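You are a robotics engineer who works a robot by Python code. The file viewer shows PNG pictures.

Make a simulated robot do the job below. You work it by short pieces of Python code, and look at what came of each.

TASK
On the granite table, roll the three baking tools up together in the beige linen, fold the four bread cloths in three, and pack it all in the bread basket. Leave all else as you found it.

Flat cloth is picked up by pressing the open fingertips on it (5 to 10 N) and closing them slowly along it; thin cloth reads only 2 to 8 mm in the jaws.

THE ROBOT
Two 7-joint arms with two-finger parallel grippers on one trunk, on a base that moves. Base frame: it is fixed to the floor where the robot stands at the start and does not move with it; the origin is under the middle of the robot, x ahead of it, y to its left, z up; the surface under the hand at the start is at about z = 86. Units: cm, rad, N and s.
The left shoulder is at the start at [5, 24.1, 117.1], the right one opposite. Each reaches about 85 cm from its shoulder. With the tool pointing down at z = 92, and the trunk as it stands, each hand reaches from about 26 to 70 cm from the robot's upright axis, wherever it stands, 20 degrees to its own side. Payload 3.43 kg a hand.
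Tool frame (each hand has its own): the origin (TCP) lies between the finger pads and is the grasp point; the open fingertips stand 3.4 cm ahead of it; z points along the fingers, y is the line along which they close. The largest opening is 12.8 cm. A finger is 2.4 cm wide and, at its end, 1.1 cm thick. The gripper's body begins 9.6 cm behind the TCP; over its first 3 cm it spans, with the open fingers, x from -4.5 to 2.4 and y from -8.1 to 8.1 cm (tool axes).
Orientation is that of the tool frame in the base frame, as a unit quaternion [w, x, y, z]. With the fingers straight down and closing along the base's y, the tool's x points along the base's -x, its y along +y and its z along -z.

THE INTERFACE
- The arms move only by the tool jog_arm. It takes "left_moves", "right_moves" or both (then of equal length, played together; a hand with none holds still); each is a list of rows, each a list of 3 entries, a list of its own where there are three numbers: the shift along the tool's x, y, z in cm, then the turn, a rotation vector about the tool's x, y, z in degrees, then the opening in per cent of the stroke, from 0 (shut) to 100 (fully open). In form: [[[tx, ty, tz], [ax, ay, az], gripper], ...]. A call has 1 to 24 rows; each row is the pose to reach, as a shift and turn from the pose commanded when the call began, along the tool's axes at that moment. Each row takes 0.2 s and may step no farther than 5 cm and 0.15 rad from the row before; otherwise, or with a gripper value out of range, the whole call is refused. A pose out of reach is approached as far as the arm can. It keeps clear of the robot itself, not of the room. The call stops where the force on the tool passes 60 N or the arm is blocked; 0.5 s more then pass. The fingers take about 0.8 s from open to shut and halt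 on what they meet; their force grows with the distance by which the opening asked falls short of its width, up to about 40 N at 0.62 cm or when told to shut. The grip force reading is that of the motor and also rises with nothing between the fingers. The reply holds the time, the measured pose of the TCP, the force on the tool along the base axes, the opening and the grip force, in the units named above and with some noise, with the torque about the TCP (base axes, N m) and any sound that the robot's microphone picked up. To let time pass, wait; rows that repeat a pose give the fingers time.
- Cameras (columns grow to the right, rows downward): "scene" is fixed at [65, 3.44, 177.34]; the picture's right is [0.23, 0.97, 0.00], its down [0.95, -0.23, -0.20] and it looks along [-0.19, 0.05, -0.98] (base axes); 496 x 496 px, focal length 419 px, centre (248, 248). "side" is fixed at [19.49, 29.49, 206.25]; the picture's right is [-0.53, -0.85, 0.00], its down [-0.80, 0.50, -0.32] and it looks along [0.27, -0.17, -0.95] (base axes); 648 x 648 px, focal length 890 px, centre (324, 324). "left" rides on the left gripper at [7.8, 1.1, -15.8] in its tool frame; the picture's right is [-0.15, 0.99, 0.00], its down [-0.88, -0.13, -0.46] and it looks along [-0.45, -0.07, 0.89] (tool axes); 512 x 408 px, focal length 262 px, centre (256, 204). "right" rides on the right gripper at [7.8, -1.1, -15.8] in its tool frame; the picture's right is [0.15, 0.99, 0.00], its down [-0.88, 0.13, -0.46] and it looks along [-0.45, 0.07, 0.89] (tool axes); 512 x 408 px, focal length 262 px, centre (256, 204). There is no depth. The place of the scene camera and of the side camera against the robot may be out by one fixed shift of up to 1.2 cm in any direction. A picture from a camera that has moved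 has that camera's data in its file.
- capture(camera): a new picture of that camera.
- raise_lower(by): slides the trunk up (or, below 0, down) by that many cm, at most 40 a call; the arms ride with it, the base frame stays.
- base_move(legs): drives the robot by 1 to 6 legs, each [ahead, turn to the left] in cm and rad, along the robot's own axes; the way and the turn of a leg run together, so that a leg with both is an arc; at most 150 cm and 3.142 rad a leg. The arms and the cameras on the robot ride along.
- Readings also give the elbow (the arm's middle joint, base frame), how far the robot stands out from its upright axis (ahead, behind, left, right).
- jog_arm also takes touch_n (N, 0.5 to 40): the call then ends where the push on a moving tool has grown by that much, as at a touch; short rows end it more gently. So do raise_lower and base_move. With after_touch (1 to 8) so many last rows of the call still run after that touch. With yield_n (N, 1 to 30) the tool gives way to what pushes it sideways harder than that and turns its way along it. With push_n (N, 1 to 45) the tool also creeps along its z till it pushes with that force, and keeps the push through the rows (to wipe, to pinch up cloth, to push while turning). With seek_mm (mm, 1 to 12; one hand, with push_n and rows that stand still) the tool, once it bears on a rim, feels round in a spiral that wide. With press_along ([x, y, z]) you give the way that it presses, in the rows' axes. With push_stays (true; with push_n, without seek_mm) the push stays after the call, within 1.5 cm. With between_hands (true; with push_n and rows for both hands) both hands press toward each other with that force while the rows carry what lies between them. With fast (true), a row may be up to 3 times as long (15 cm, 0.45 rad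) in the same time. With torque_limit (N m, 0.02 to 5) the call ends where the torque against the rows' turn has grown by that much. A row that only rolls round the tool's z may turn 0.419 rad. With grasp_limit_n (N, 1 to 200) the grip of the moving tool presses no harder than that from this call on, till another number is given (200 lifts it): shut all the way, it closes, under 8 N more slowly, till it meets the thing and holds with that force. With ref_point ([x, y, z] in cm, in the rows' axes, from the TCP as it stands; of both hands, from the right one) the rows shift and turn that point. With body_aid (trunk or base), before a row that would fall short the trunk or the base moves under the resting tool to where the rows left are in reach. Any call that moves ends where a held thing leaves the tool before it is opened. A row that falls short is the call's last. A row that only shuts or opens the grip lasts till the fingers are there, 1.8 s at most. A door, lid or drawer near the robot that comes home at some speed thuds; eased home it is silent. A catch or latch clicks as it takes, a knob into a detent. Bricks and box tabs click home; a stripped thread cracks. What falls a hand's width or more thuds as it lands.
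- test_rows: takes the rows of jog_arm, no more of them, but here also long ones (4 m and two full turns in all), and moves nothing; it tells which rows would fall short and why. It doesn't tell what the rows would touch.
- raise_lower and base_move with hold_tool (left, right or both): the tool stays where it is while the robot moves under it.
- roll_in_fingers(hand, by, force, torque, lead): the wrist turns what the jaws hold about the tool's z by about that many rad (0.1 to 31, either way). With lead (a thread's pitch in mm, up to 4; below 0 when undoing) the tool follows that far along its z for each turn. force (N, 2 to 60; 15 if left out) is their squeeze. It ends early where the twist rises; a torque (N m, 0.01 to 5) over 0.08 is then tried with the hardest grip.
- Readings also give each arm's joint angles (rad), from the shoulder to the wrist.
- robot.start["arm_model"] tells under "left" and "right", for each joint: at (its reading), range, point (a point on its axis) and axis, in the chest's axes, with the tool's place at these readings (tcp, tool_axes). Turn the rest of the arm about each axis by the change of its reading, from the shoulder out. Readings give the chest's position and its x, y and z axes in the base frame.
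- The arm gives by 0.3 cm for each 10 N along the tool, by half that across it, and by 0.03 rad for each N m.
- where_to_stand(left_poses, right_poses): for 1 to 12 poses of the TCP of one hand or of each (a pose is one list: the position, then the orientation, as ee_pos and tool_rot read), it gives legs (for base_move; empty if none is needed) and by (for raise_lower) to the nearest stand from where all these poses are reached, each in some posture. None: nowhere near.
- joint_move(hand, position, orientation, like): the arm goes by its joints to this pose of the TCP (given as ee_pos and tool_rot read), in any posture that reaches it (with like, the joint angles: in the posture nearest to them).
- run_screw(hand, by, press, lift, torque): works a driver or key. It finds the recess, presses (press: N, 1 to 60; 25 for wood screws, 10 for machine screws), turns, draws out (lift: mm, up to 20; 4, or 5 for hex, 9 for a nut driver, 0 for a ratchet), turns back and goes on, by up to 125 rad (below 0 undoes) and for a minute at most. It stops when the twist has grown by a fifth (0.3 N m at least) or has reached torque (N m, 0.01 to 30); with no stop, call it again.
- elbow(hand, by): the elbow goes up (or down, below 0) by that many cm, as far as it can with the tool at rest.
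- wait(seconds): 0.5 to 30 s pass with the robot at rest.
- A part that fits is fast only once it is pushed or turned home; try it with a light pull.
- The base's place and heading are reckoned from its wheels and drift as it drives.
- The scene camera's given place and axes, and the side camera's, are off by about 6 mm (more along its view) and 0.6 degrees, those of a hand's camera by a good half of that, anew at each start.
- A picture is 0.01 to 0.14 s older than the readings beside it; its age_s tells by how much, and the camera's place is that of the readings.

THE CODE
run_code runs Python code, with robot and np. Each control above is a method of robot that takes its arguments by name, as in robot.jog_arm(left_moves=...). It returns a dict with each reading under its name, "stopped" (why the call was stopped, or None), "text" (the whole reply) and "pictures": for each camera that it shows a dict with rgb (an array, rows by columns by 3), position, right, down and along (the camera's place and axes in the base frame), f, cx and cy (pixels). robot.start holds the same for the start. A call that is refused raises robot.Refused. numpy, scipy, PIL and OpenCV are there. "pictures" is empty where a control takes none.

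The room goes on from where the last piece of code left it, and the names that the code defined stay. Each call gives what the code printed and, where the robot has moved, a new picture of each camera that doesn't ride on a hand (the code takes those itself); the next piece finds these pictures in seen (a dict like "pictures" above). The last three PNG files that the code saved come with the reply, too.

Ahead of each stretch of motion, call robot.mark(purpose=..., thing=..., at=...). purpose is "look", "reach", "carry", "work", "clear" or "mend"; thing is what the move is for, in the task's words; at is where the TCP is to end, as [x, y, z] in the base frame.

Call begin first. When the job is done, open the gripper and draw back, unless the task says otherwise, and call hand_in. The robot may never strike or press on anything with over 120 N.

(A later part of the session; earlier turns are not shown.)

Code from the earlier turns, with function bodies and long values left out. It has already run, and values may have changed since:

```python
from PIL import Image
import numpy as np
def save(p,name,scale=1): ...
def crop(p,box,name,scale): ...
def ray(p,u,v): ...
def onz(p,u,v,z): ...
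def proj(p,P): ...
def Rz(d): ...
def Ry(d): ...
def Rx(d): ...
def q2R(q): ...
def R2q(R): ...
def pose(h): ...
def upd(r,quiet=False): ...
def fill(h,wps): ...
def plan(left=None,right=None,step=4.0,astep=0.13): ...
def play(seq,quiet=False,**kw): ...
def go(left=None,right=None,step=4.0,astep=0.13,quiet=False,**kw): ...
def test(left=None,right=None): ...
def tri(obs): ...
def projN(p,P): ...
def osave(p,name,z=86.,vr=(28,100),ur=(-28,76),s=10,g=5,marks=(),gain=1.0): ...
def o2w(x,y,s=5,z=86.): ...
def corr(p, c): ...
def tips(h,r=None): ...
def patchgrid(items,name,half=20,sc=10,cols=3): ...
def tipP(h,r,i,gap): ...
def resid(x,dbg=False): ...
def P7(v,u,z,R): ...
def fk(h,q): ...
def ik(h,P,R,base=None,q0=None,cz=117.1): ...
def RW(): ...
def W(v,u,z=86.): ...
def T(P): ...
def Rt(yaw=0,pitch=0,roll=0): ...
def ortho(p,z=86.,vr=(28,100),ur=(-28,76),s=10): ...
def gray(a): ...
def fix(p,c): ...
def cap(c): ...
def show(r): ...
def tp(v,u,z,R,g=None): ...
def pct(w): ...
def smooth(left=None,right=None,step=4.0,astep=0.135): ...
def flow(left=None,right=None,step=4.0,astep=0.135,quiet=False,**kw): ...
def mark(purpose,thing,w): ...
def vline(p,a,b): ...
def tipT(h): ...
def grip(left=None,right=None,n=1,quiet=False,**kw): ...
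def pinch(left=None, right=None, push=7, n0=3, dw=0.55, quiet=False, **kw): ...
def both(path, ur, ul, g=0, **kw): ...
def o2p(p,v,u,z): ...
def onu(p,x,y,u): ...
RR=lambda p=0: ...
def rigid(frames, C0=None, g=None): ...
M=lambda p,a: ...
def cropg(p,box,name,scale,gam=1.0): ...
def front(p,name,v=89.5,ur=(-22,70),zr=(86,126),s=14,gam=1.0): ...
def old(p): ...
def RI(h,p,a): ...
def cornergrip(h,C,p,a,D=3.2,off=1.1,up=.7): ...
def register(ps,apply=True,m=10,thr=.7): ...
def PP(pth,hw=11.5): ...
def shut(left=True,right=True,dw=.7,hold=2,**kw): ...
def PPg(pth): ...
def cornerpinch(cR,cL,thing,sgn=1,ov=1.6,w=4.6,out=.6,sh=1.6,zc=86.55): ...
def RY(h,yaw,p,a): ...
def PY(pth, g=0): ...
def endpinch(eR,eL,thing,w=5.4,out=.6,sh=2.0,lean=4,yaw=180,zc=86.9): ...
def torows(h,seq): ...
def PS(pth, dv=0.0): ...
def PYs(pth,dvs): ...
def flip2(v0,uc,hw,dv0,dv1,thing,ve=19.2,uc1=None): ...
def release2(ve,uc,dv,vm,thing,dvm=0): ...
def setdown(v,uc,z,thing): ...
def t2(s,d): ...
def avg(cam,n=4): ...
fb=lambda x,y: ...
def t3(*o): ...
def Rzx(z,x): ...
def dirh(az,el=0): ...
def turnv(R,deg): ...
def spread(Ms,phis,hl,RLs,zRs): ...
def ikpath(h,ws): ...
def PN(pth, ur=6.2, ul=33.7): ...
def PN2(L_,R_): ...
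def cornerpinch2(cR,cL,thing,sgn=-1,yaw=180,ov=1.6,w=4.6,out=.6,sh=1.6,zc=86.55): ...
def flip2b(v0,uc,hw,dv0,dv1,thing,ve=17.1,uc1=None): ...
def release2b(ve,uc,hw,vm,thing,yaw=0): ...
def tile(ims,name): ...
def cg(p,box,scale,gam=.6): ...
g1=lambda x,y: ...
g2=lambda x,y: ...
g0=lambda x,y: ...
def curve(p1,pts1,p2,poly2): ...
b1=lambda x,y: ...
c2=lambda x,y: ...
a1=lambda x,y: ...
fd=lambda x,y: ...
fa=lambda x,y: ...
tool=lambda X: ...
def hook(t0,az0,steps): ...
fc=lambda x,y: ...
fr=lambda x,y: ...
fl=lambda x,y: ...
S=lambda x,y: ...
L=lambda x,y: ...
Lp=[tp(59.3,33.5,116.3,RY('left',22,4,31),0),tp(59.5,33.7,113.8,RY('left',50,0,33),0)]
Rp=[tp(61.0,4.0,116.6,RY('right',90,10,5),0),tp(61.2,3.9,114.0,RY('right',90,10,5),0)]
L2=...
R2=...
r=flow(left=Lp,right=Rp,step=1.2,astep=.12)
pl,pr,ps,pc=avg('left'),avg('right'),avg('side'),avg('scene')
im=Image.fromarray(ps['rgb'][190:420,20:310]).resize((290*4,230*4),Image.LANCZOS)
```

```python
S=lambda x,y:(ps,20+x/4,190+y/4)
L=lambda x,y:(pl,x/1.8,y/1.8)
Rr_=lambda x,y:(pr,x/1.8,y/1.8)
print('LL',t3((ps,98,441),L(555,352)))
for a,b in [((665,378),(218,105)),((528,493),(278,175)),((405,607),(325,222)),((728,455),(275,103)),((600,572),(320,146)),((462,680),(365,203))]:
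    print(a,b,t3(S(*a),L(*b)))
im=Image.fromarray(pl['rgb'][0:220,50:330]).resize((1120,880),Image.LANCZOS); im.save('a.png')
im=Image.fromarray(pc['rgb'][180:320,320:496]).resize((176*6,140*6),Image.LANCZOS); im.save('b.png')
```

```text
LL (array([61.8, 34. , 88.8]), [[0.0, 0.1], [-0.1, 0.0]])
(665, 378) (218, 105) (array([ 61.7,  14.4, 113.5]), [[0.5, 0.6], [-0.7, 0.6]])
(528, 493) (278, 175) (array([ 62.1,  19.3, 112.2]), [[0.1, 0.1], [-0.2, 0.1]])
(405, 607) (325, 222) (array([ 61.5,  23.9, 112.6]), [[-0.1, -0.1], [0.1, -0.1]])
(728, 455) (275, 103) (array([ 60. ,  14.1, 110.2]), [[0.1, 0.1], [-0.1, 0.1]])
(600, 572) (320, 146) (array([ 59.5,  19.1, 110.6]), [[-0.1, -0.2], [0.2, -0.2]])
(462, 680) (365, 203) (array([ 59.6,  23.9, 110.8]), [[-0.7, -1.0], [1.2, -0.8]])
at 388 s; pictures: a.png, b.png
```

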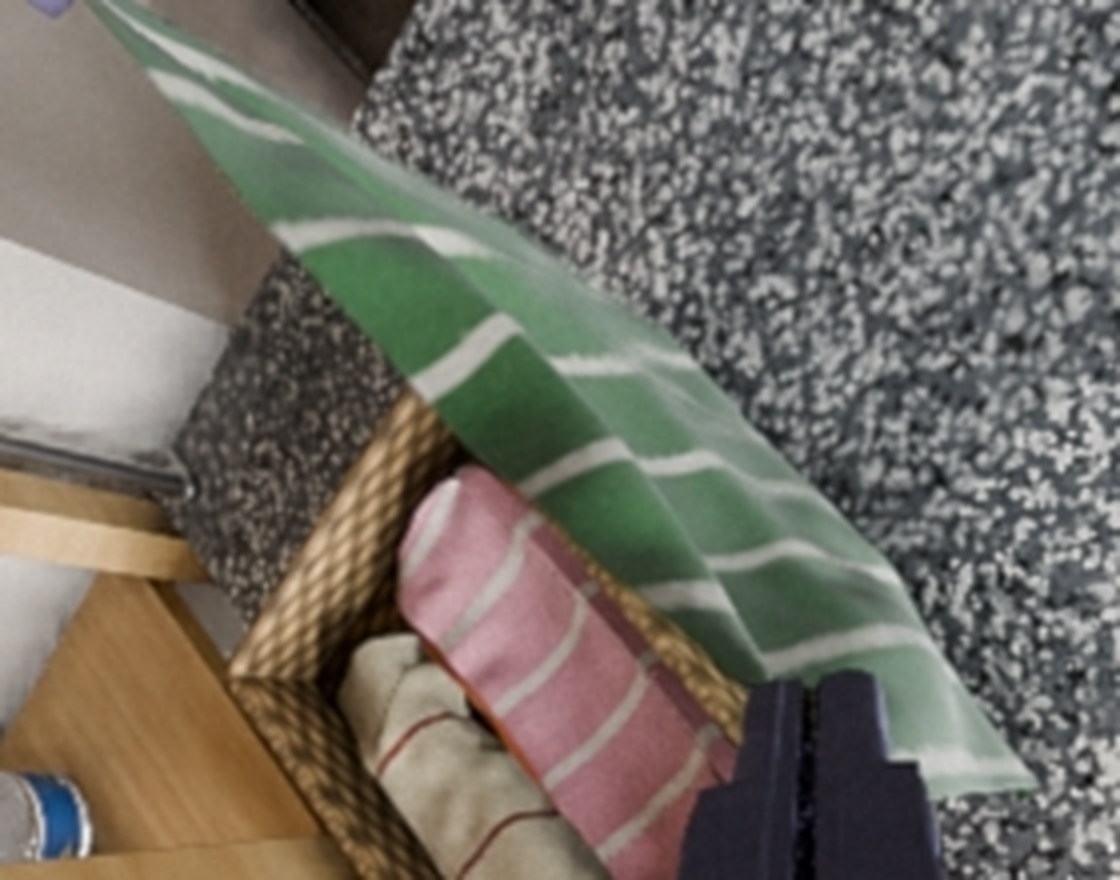

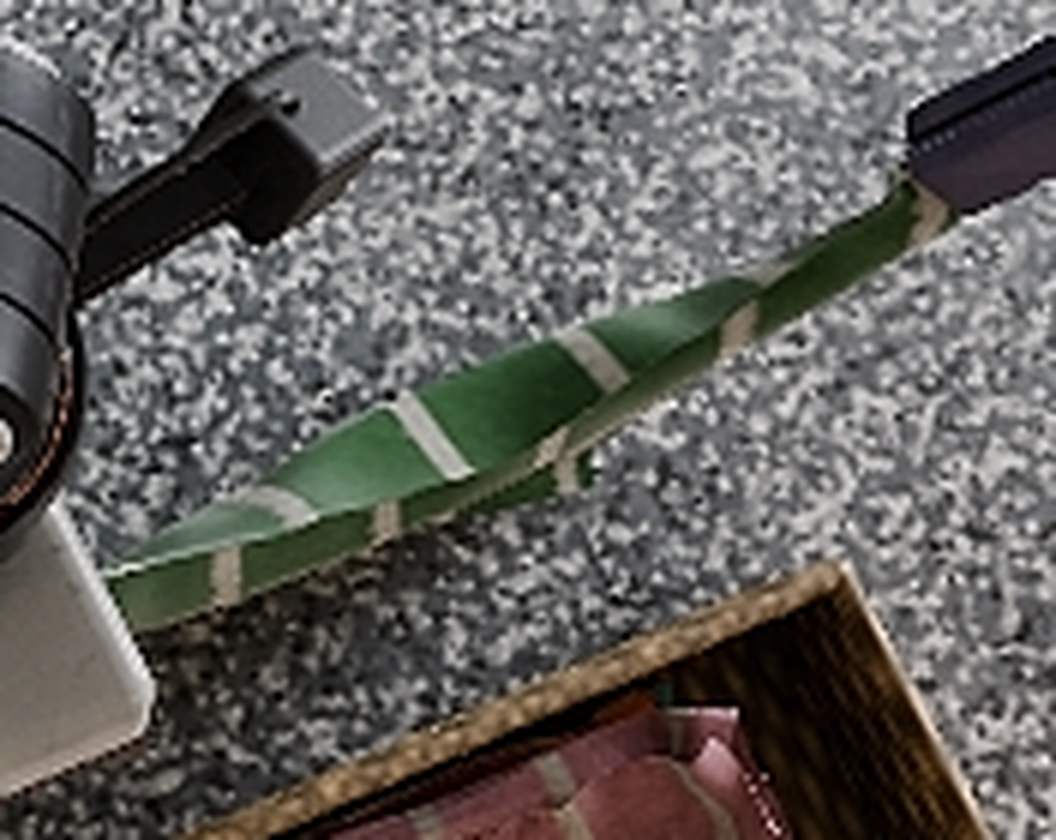

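```python
Lp=[tp(59.4,33.7,111.3,RY('left',50,0,33),0),tp(57.8,33.7,109,RY('left',50,0,34),0),tp(54.2,33.7,105.6,RY('left',50,0,35),0),tp(48.5,33.7,100.8,RY('left',50,0,39),0),tp(44.3,33.7,96,RY('left',52,0,43),0)]
Rp=[tp(61.0,3.9,111.5,RY('right',90,10,5),0),tp(59.2,3.9,109.2,RY('right',90,10,5),0),tp(55.3,3.9,105.9,RY('right',90,8,5),0),tp(49.2,3.9,101.2,RY('right',90,5,5),0),tp(44.6,3.9,96.2,RY('right',90,3,5),0)]
mark('work','green bread cloth',Rp[-1])
r=flow(left=Lp,right=Rp,step=[1.3,1.4,2.2,2.4,2.2],astep=.14)
pl,pr,ps,pc=avg('left'),avg('right'),avg('side'),avg('scene')
tile_=Image.new('RGB',(1024,408)); tile_.paste(Image.fromarray(pl['rgb']),(0,0)); tile_.paste(Image.fromarray(pr['rgb']),(512,0)); tile_.resize((1536,612),Image.LANCZOS).save('a.png')
osave(ps,'b.png',86.2,s=18,vr=(36,72),ur=(-4,42)); osave(pc,'c.png',86.2,s=18,vr=(36,72),ur=(-4,42))
```

```text
t=391.2 stopped=None chest=[ 12.6  23.4 123. ]
 left: vuz=[44.21 35.96 98.53] tip=[44.21 33.63 96.05] z=[-0.   -0.68 -0.73] y=[-0.79  0.45 -0.42] F=[4.7 1.1 2.1] w=0.14 gf=39.8 j=[1.84, 1.25, -2.16, 2.33, -1.18, 0.66, -1.49] el=[ 29.  76. 125.]
 right: vuz=[44.44  3.56 99.61] tip=[44.63  3.84 96.23] z=[ 0.06  0.08 -1.  ] y=[1.   0.01 0.06] F=[ 0.2 -1.9  1.1] w=0.17 gf=22.9 j=[1.79, 1.06, -1.8, 2.4, -1.57, 1.37, -0.25] el=[ 34. -27. 126.]
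  >> left joints allow a turn about the tool's z of: [1.571, -4.538] | right joints allow a turn about the tool's z of: [3.142, -2.618]
at 392 s; pictures: scene, side, a.png, b.png, c.png
```

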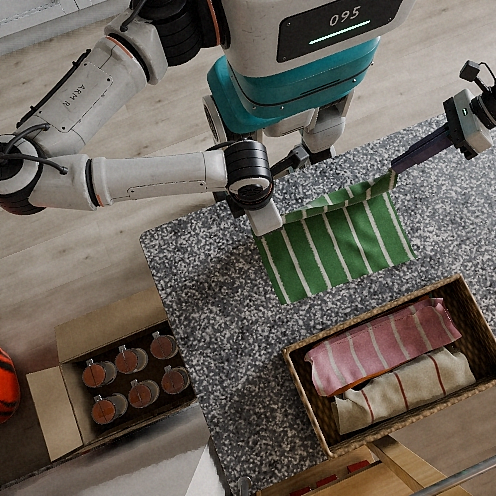

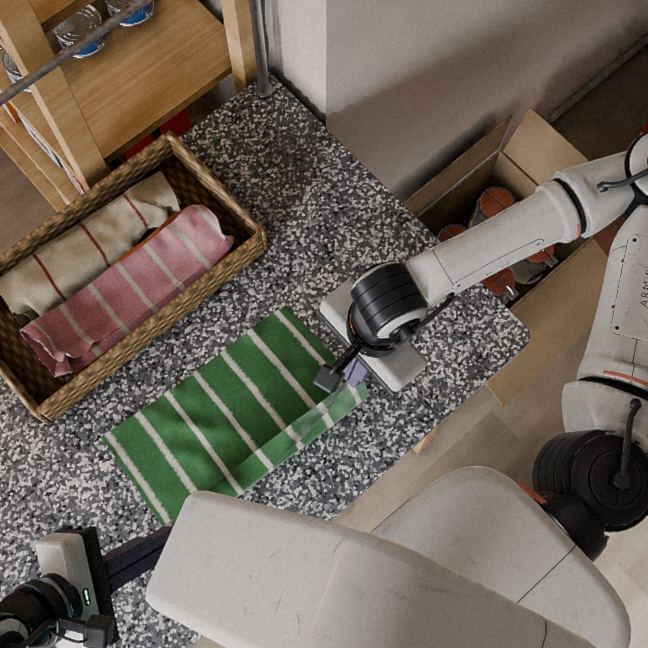

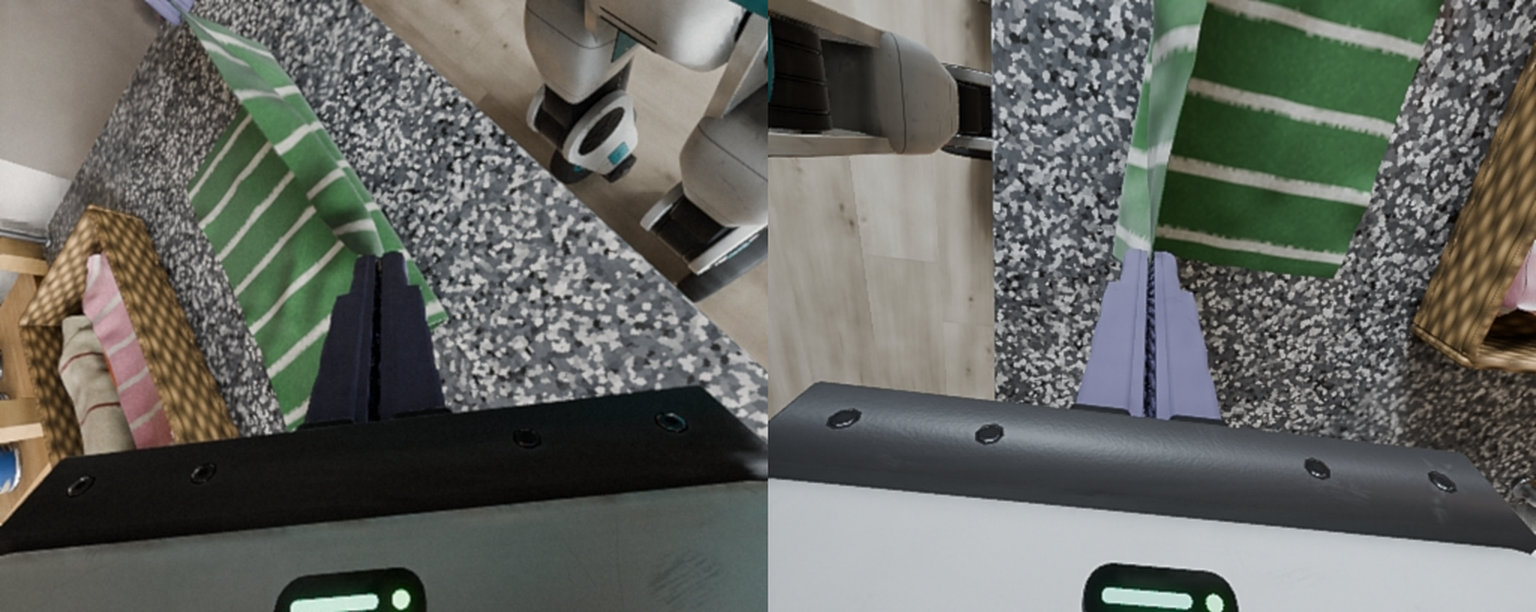

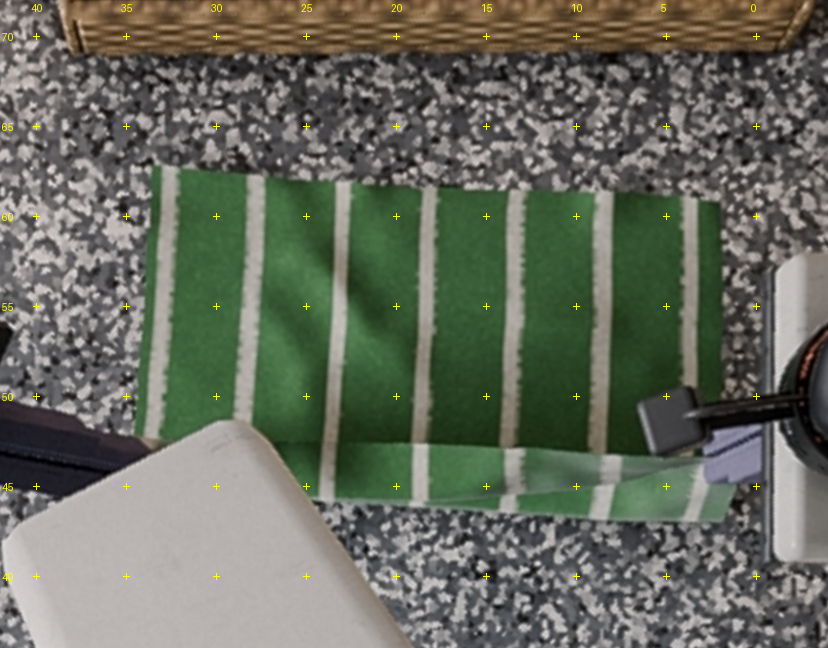

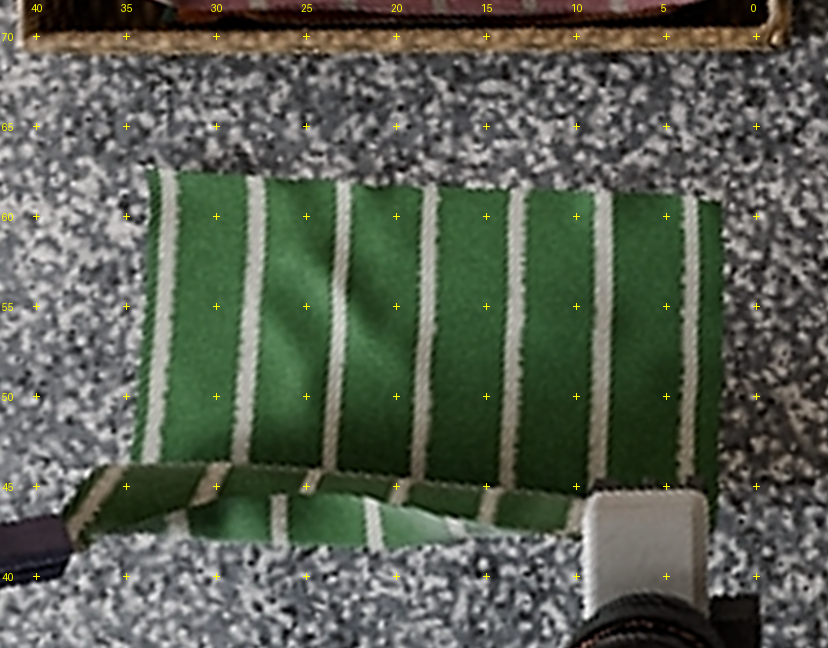

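```python
Image.fromarray(pl['rgb'][0:230,100:320]).resize((880,920),Image.LANCZOS).save('a.png')
Image.fromarray(pr['rgb'][0:200,200:340]).resize((700,1000),Image.LANCZOS).save('b.png')
Image.fromarray(pc['rgb'][150:260,240:420]).resize((1080,660),Image.LANCZOS).save('c.png')
```

```text
at 392 s; pictures: a.png, b.png, c.png
```

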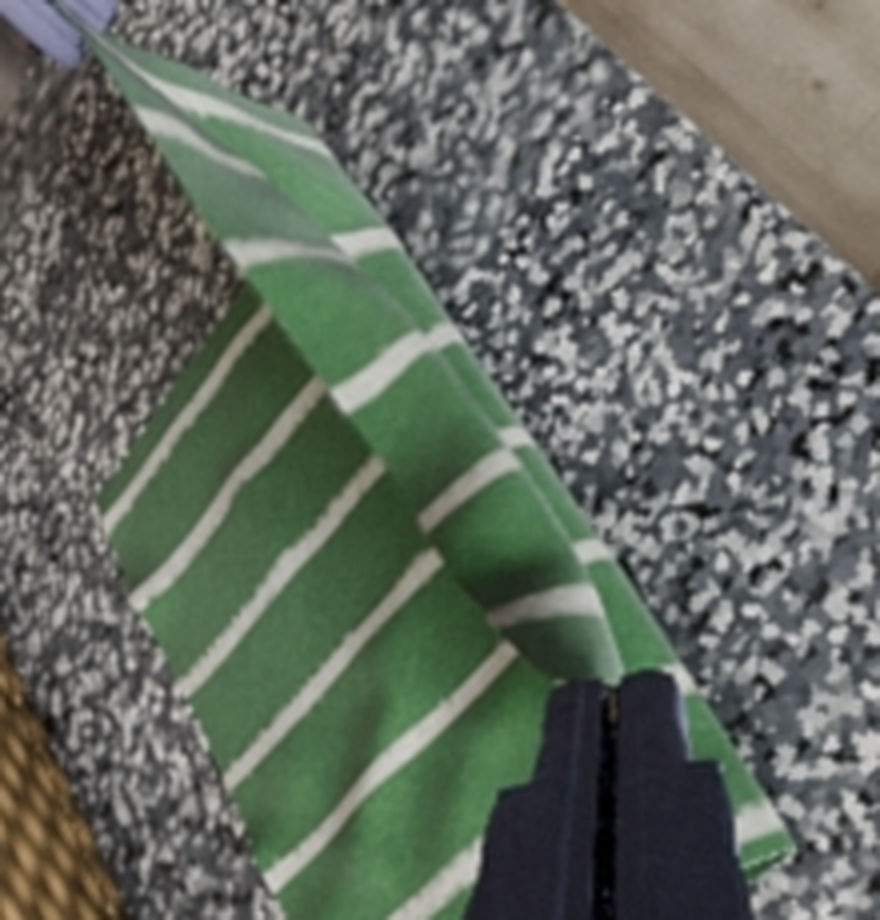

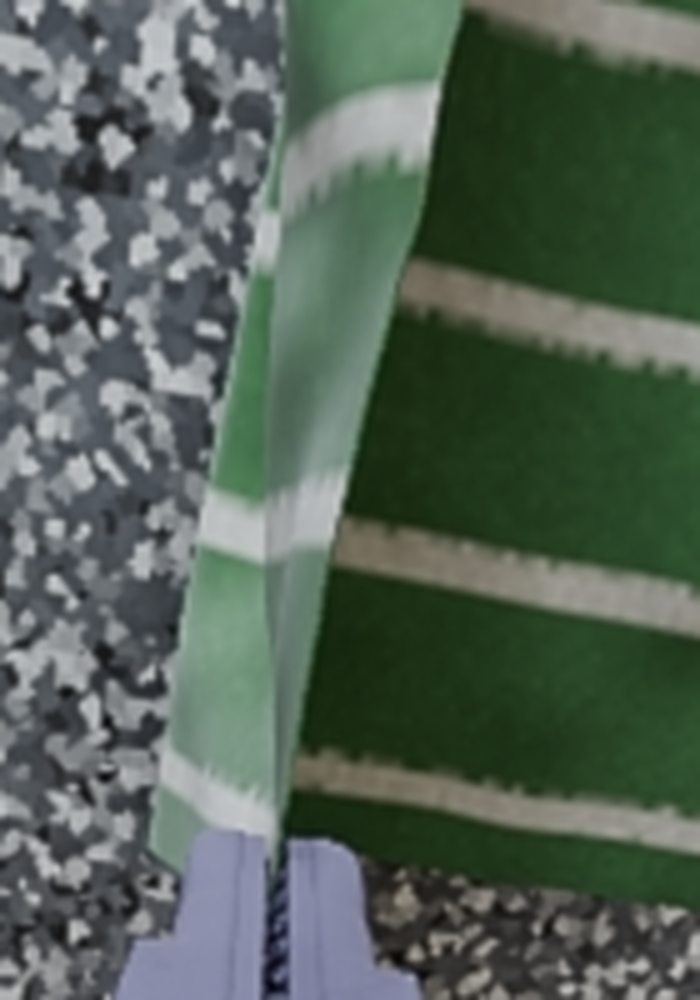

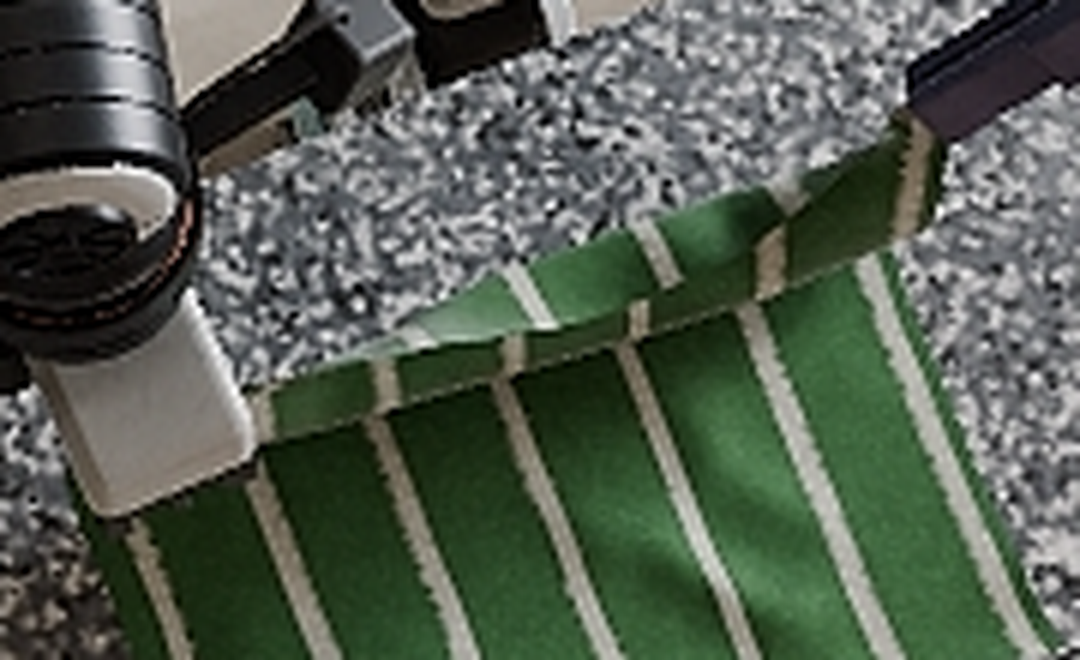

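```python
Lp=[tp(42.6,33.5,93.6,RY('left',90,0,45),0),tp(45.3,33.3,92.3,RY('left',132,0,45),0),tp(48.8,33.1,90.1,RY('left',166,0,45),0),tp(50.7,33.0,88,RY('left',180,0,45),0)]
Rp=[tp(41.4,3.7,93.6,RY('right',90,-6,5),0),tp(43.4,3.5,91.8,RY('right',90,-20,5),0),tp(47.1,3.3,89.4,RY('right',90,-33,5),0),tp(49.0,3.2,87.7,RY('right',90,-40,5),0)]
r=test(left=Lp,right=Rp); print(r['text'])
if r['text'].count('every row')==2:
    mark('work','green bread cloth',Rp[-1])
    r=flow(left=Lp,right=Rp,step=1.8,astep=.14)
pl,pr,ps,pc=avg('left'),avg('right'),avg('side'),avg('scene')
tile_=Image.new('RGB',(1024,408)); tile_.paste(Image.fromarray(pl['rgb']),(0,0)); tile_.paste(Image.fromarray(pr['rgb']),(512,0)); tile_.resize((1536,612),Image.LANCZOS).save('a.png')
osave(ps,'b.png',86.6,s=18,vr=(36,72),ur=(-4,42)); osave(pc,'c.png',86.6,s=18,vr=(36,72),ur=(-4,42))
```

```text
every row is in reach
every row is in reach
at 392 s; pictures: scene, side, a.png, b.png, c.png
```

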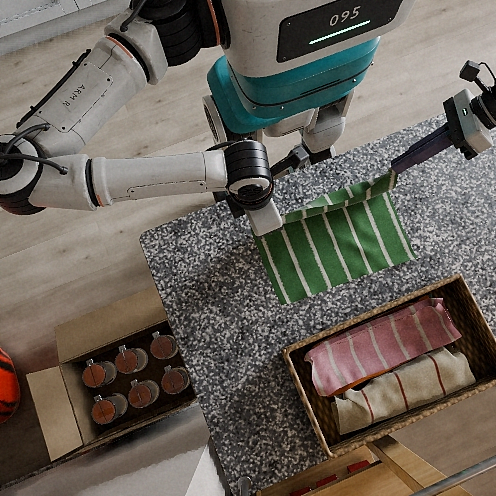

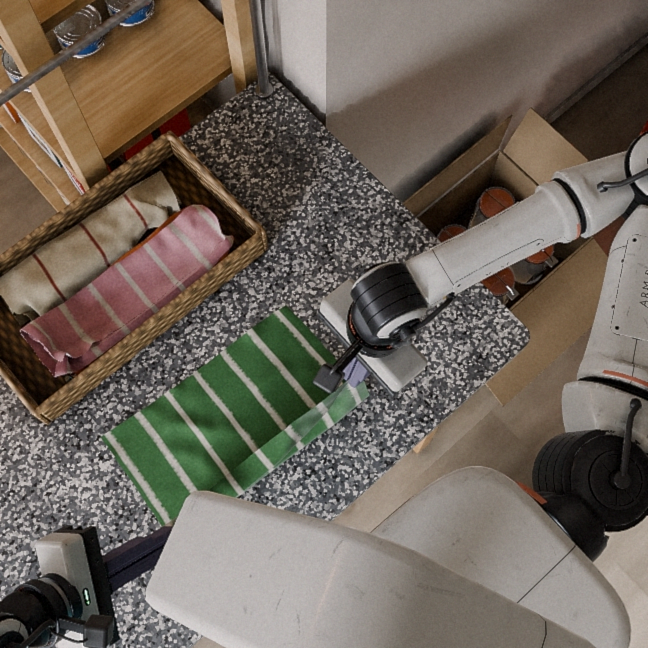

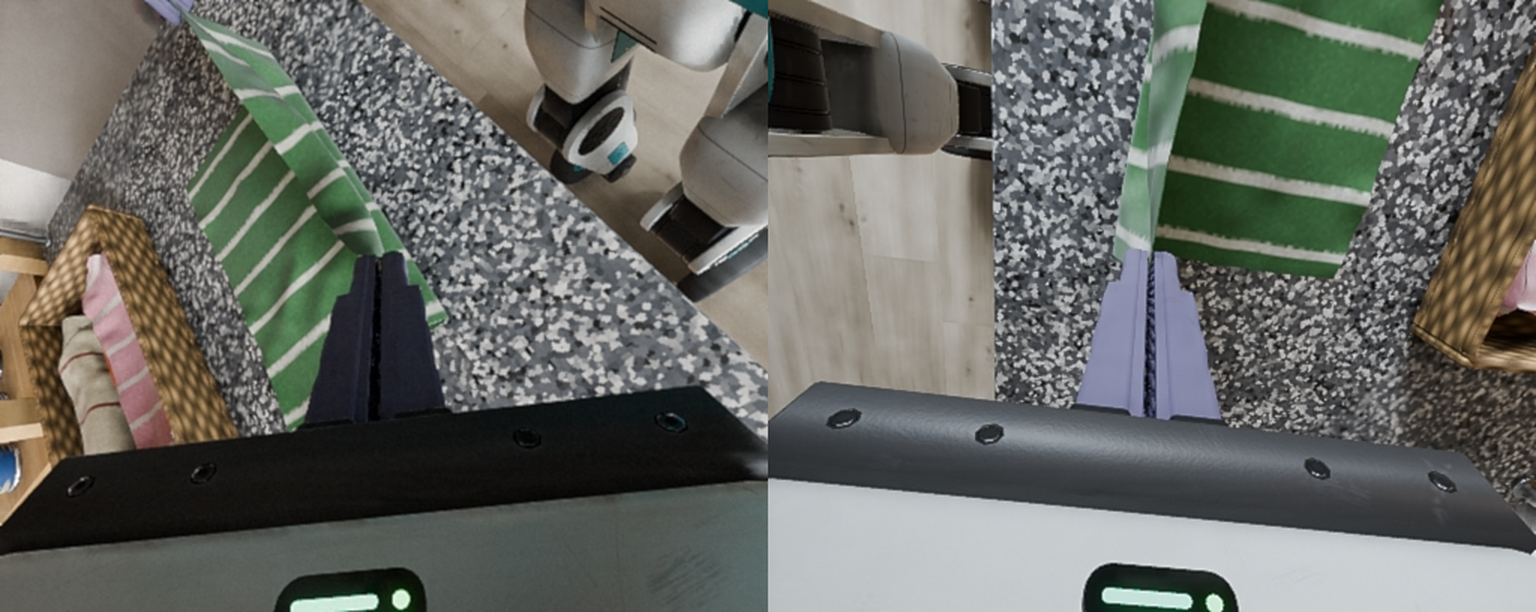

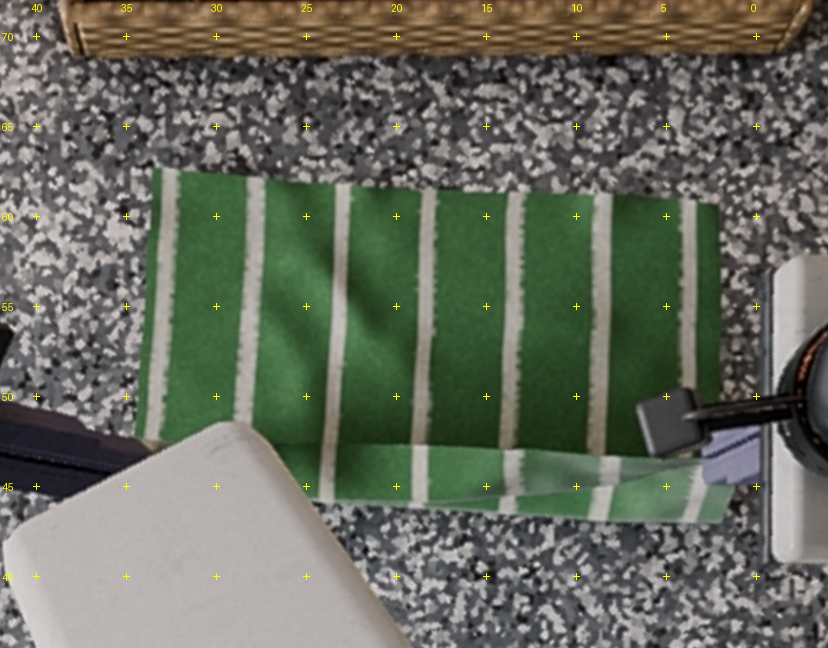

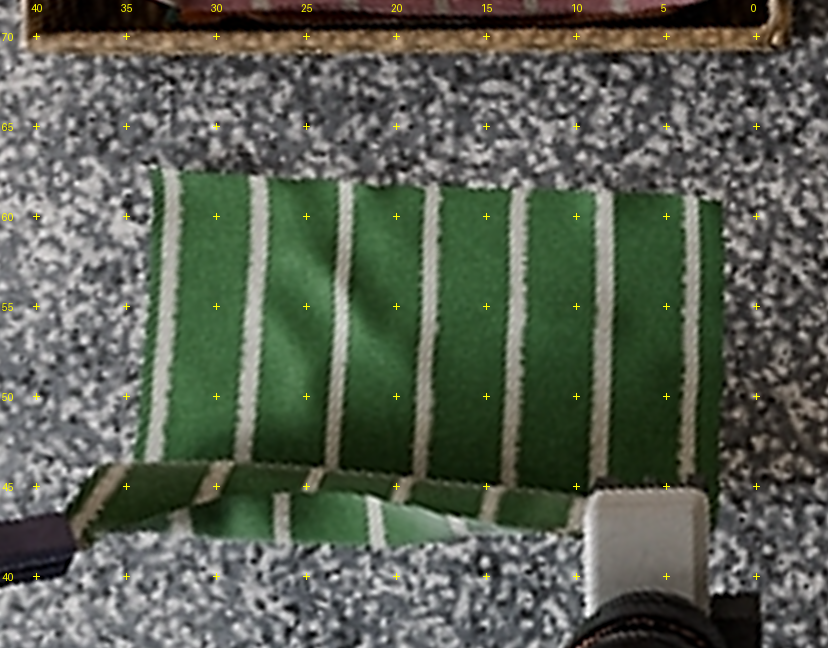

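```python
Lc=lambda x,y:(pl,100+x/4,y/4)
Rc=lambda x,y:(pr,200+x/5,y/5)
Sc=lambda x,y:(pc,240+x/6,150+y/6)
for z in (86.5,87.5,89,91):
    print(z,[np.round(T(onz(*Lc(*q),z)),1).tolist() for q in [(793,850),(690,680),(608,548),(530,437),(455,335),(398,240),(330,150)]])
# stripe ends on far boundary: left cam vs scene / right cam
print('hem s3',t3(Lc(233,252),Rc(435,120)), t3(Lc(233,252),Sc(420,345)))
print('hem s2',t3(Lc(143,120),Rc(338,510)))
print('hem s4',t3(Lc(343,403),Sc(545,325)),'s5',t3(Lc(425,525),Sc(675,282)),'s6',t3(Lc(493,620),Sc(790,212)))
print('ridge s4',t3(Lc(420,340),Sc(508,265)),'s5',t3(Lc(515,458),Sc(640,222)),'s6',t3(Lc(600,600),Sc(785,185)))
print('near s2',t3(Lc(398,240),Rc(203,515)),'s1',t3(Lc(330,150),Rc(162,770)),'s3',t3(Lc(455,335),Rc(257,245)))
```

```text
86.5 [[45.3, 35.0, 86.5], [44.6, 29.0, 86.5], [44.1, 23.8, 86.5], [43.8, 18.5, 86.5], [43.6, 13.0, 86.5], [43.1, 7.9, 86.5], [42.9, 1.8, 86.5]]
87.5 [[45.0, 35.3, 87.5], [44.4, 29.5, 87.5], [43.9, 24.5, 87.5], [43.6, 19.4, 87.5], [43.4, 14.1, 87.5], [42.9, 9.1, 87.5], [42.7, 3.3, 87.5]]
89 [[44.7, 35.7, 89.0], [44.1, 30.3, 89.0], [43.6, 25.5, 89.0], [43.3, 20.8, 89.0], [43.2, 15.8, 89.0], [42.7, 11.1, 89.0], [42.5, 5.5, 89.0]]
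91 [[44.2, 36.3, 91.0], [43.6, 31.3, 91.0], [43.2, 26.9, 91.0], [42.9, 22.5, 91.0], [42.8, 17.9, 91.0], [42.3, 13.6, 91.0], [42.2, 8.5, 91.0]]
hem s3 (array([45.3, 14.5, 95.6]), [[-0.0, 0.0], [-0.1, 0.0]]) (array([45.2, 14.3, 95.4]), [[0.2, -0.5], [0.2, 0.2]])
hem s2 (array([44.7,  9.7, 96.7]), [[0.3, -0.4], [0.7, 0.0]])
hem s4 (array([45.8, 19.1, 93.6]), [[0.2, -0.6], [0.2, 0.2]]) s5 (array([46. , 24. , 93.4]), [[0.1, -0.1], [0.1, 0.0]]) s6 (array([45.5, 28.4, 94.5]), [[0.3, -0.8], [0.3, 0.2]])
ridge s4 (array([43.2, 19. , 92.9]), [[0.3, -1.0], [0.3, 0.4]]) s5 (array([43.3, 24.1, 92.6]), [[-0.1, 0.3], [-0.1, -0.1]]) s6 (array([43.9, 29.2, 92.9]), [[-0.9, 2.3], [-0.8, -0.7]])
near s2 (array([42.9,  9.1, 87.5]), [[-0.1, 0.1], [-0.2, -0.0]]) s1 (array([42.7,  3.9, 87.9]), [[-0.1, 0.2], [-0.3, -0.0]]) s3 (array([43.4, 13.9, 87.3]), [[0.3, -0.4], [0.6, 0.0]])
at 392 s; pictures: none, as the robot has not moved
```

```python
Lp=[tp(41.6,33.7,95.2,RY('left',60,0,44),0),tp(40.2,33.7,93.3,RY('left',75,0,45),0),tp(41.8,33.6,93.0,RY('left',100,0,45),0),tp(45.0,33.4,92.4,RY('left',134,0,45),0),tp(48.5,33.2,90.2,RY('left',166,0,45),0),tp(50.4,33.1,88,RY('left',180,0,45),0)]
Rp=[tp(41.0,3.9,95.7,RY('right',90,6,5),0),tp(38.8,3.8,93.9,RY('right',90,4,5),0),tp(40.3,3.7,93.3,RY('right',90,-7,5),0),tp(43.2,3.5,92.2,RY('right',90,-20,5),0),tp(46.8,3.3,89.7,RY('right',90,-33,5),0),tp(48.8,3.2,87.7,RY('right',90,-40,5),0)]
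r=test(left=Lp,right=Rp)
if 'every row' in r['text']:
    mark('work','green bread cloth',Rp[-1])
    r=flow(left=Lp,right=Rp,step=1.8,astep=.14)
    pl,pr,ps,pc=avg('left'),avg('right'),avg('side'),avg('scene')
    tile_=Image.new('RGB',(1024,408)); tile_.paste(Image.fromarray(pl['rgb']),(0,0)); tile_.paste(Image.fromarray(pr['rgb']),(512,0)); tile_.resize((1536,612),Image.LANCZOS).save('a.png')
    osave(ps,'b.png',86.6,s=18,vr=(36,72),ur=(-4,42)); osave(pc,'c.png',86.6,s=18,vr=(36,72),ur=(-4,42))
```

```text
right hand would fall short: row 1, 2, 3 (row 1: joint 4 at its end (1 is at the shoulder); short by 1.5 cm and 0.017 rad; another posture of the arm reaches the last pose; with body_aid the robot looks for a place from which the rows are in reach)
at 392 s; pictures: scene, side
```

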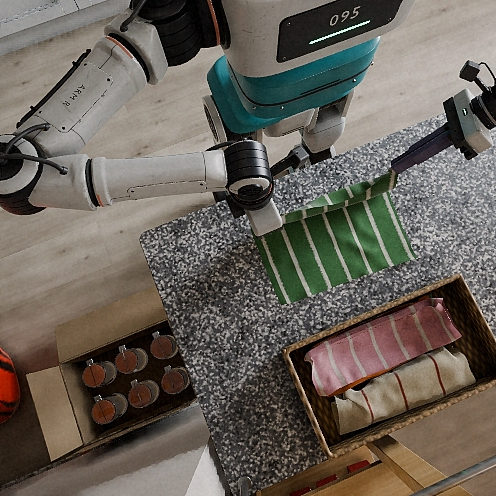

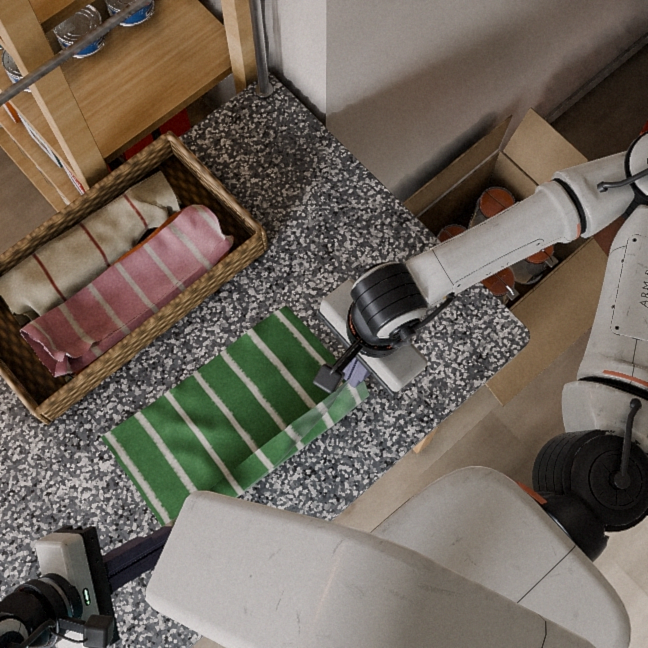

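```python
Rp=[tp(41.0,3.9,95.7,RY('right',90,-6,5),0),tp(38.9,3.8,93.9,RY('right',90,-12,5),0),tp(40.3,3.7,93.3,RY('right',90,-16,5),0),tp(43.2,3.5,92.2,RY('right',90,-23,5),0),tp(46.8,3.3,89.7,RY('right',90,-33,5),0),tp(48.8,3.2,87.7,RY('right',90,-40,5),0)]
r=test(left=Lp,right=Rp)
if 'every row' in r['text']:
    mark('work','green bread cloth',Rp[-1])
    r=flow(left=Lp,right=Rp,step=1.8,astep=.14)
    pl,pr,ps,pc=avg('left'),avg('right'),avg('side'),avg('scene')
    tile_=Image.new('RGB',(1024,408)); tile_.paste(Image.fromarray(pl['rgb']),(0,0)); tile_.paste(Image.fromarray(pr['rgb']),(512,0)); tile_.resize((1536,612),Image.LANCZOS).save('a.png')
    osave(ps,'b.png',86.6,s=18,vr=(36,72),ur=(-4,42)); osave(pc,'c.png',86.6,s=18,vr=(36,72),ur=(-4,42))
```

```text
every row is in reach
t=395.5 stopped=None chest=[ 12.6  23.4 123. ]
 left: vuz=[50.47 35.55 90.38] tip=[50.48 33.15 87.97] z=[ 0.   -0.71 -0.71] y=[ 0.   -0.71  0.71] F=[ 4.5 -0.6  2.1] w=0.14 gf=39.6 j=[1.61, 1.03, -2.18, 1.99, -0.93, 0.5, 0.36] el=[ 35.  73. 123.]
 right: vuz=[50.99  2.85 90.25] tip=[48.83  3.17 87.65] z=[-0.64  0.09 -0.77] y=[ 0.77 -0.   -0.64] F=[0.4 0.  0.8] w=0.17 gf=23.2 j=[1.46, 0.6, -1.87, 1.32, -1.05, 1.67, -0.87] el=[ 44. -17. 119.]
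  >> left joints allow a turn about the tool's z of: [3.491, -3.142] | right joints allow a turn about the tool's z of: [4.014, -2.094]
at 396 s; pictures: scene, side, a.png, b.png, c.png
```

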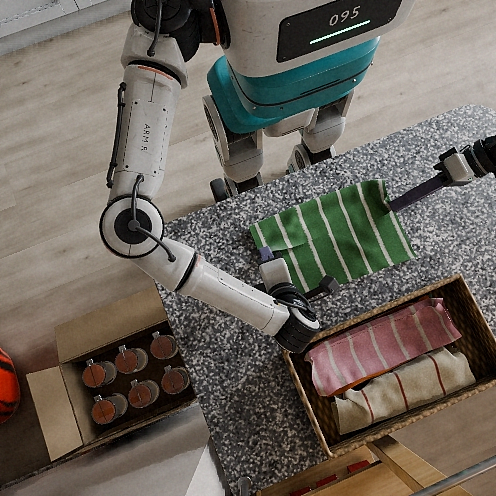

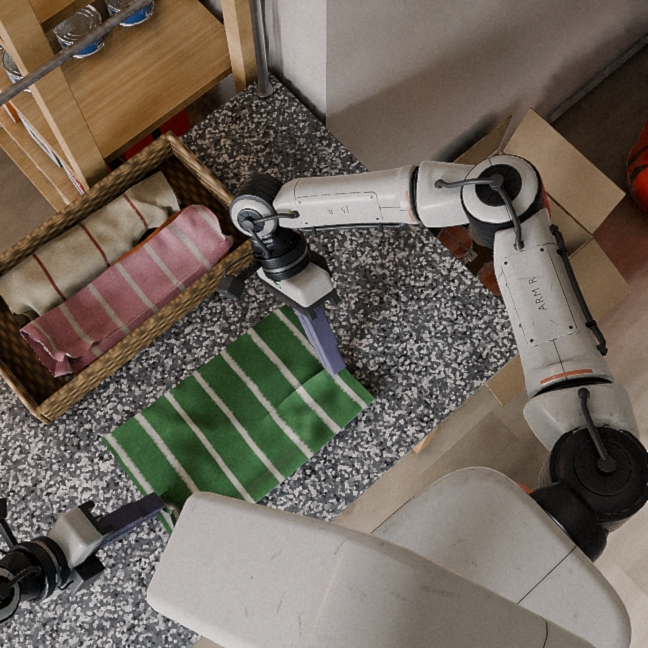

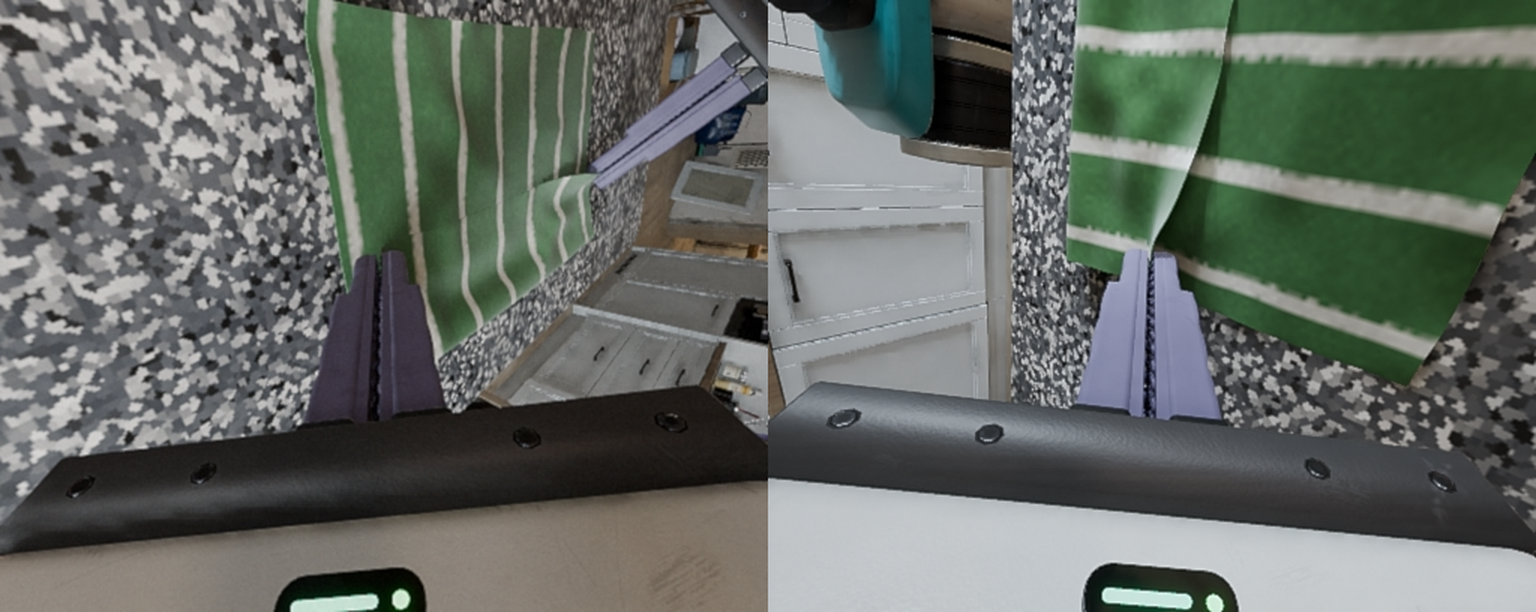

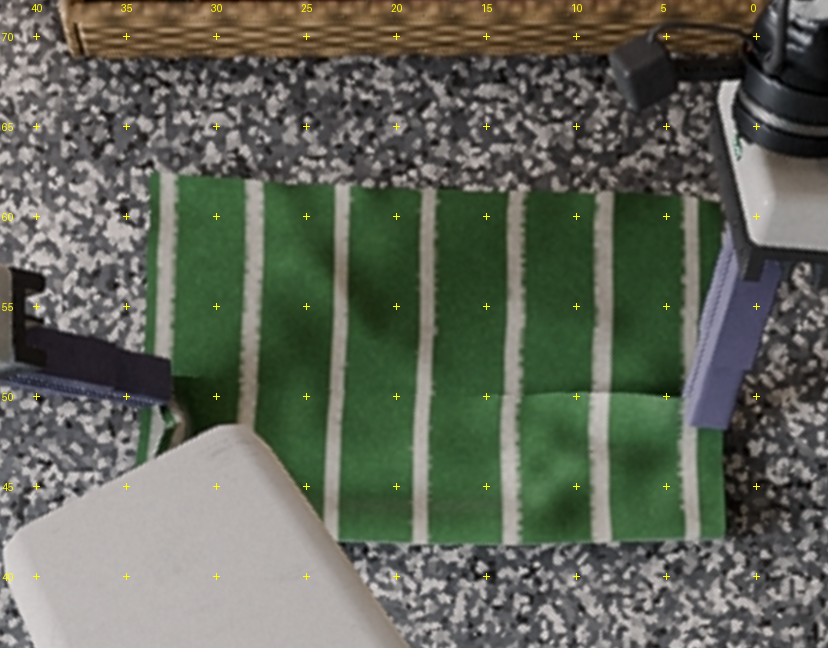

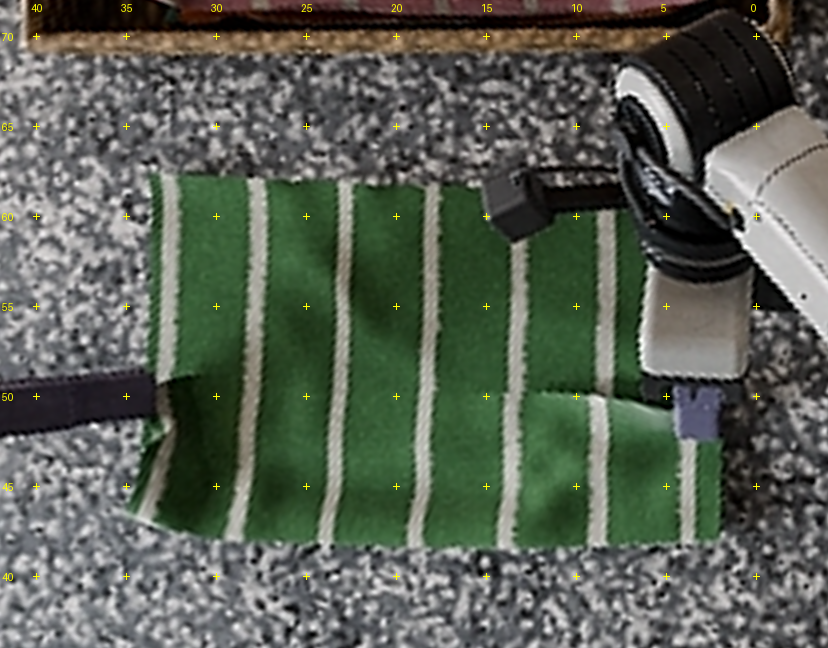

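```python
Image.fromarray(pl['rgb'][0:260,190:420]).resize((920,1040),Image.LANCZOS).save('a.png')
Image.fromarray(pr['rgb'][0:200,180:380]).resize((900,900),Image.LANCZOS).save('b.png')
osave(avg('side',8),'c.png',86.8,s=30,vr=(39,57),ur=(-1,38),gain=1.4)
```

```text
at 396 s; pictures: a.png, b.png, c.png
```

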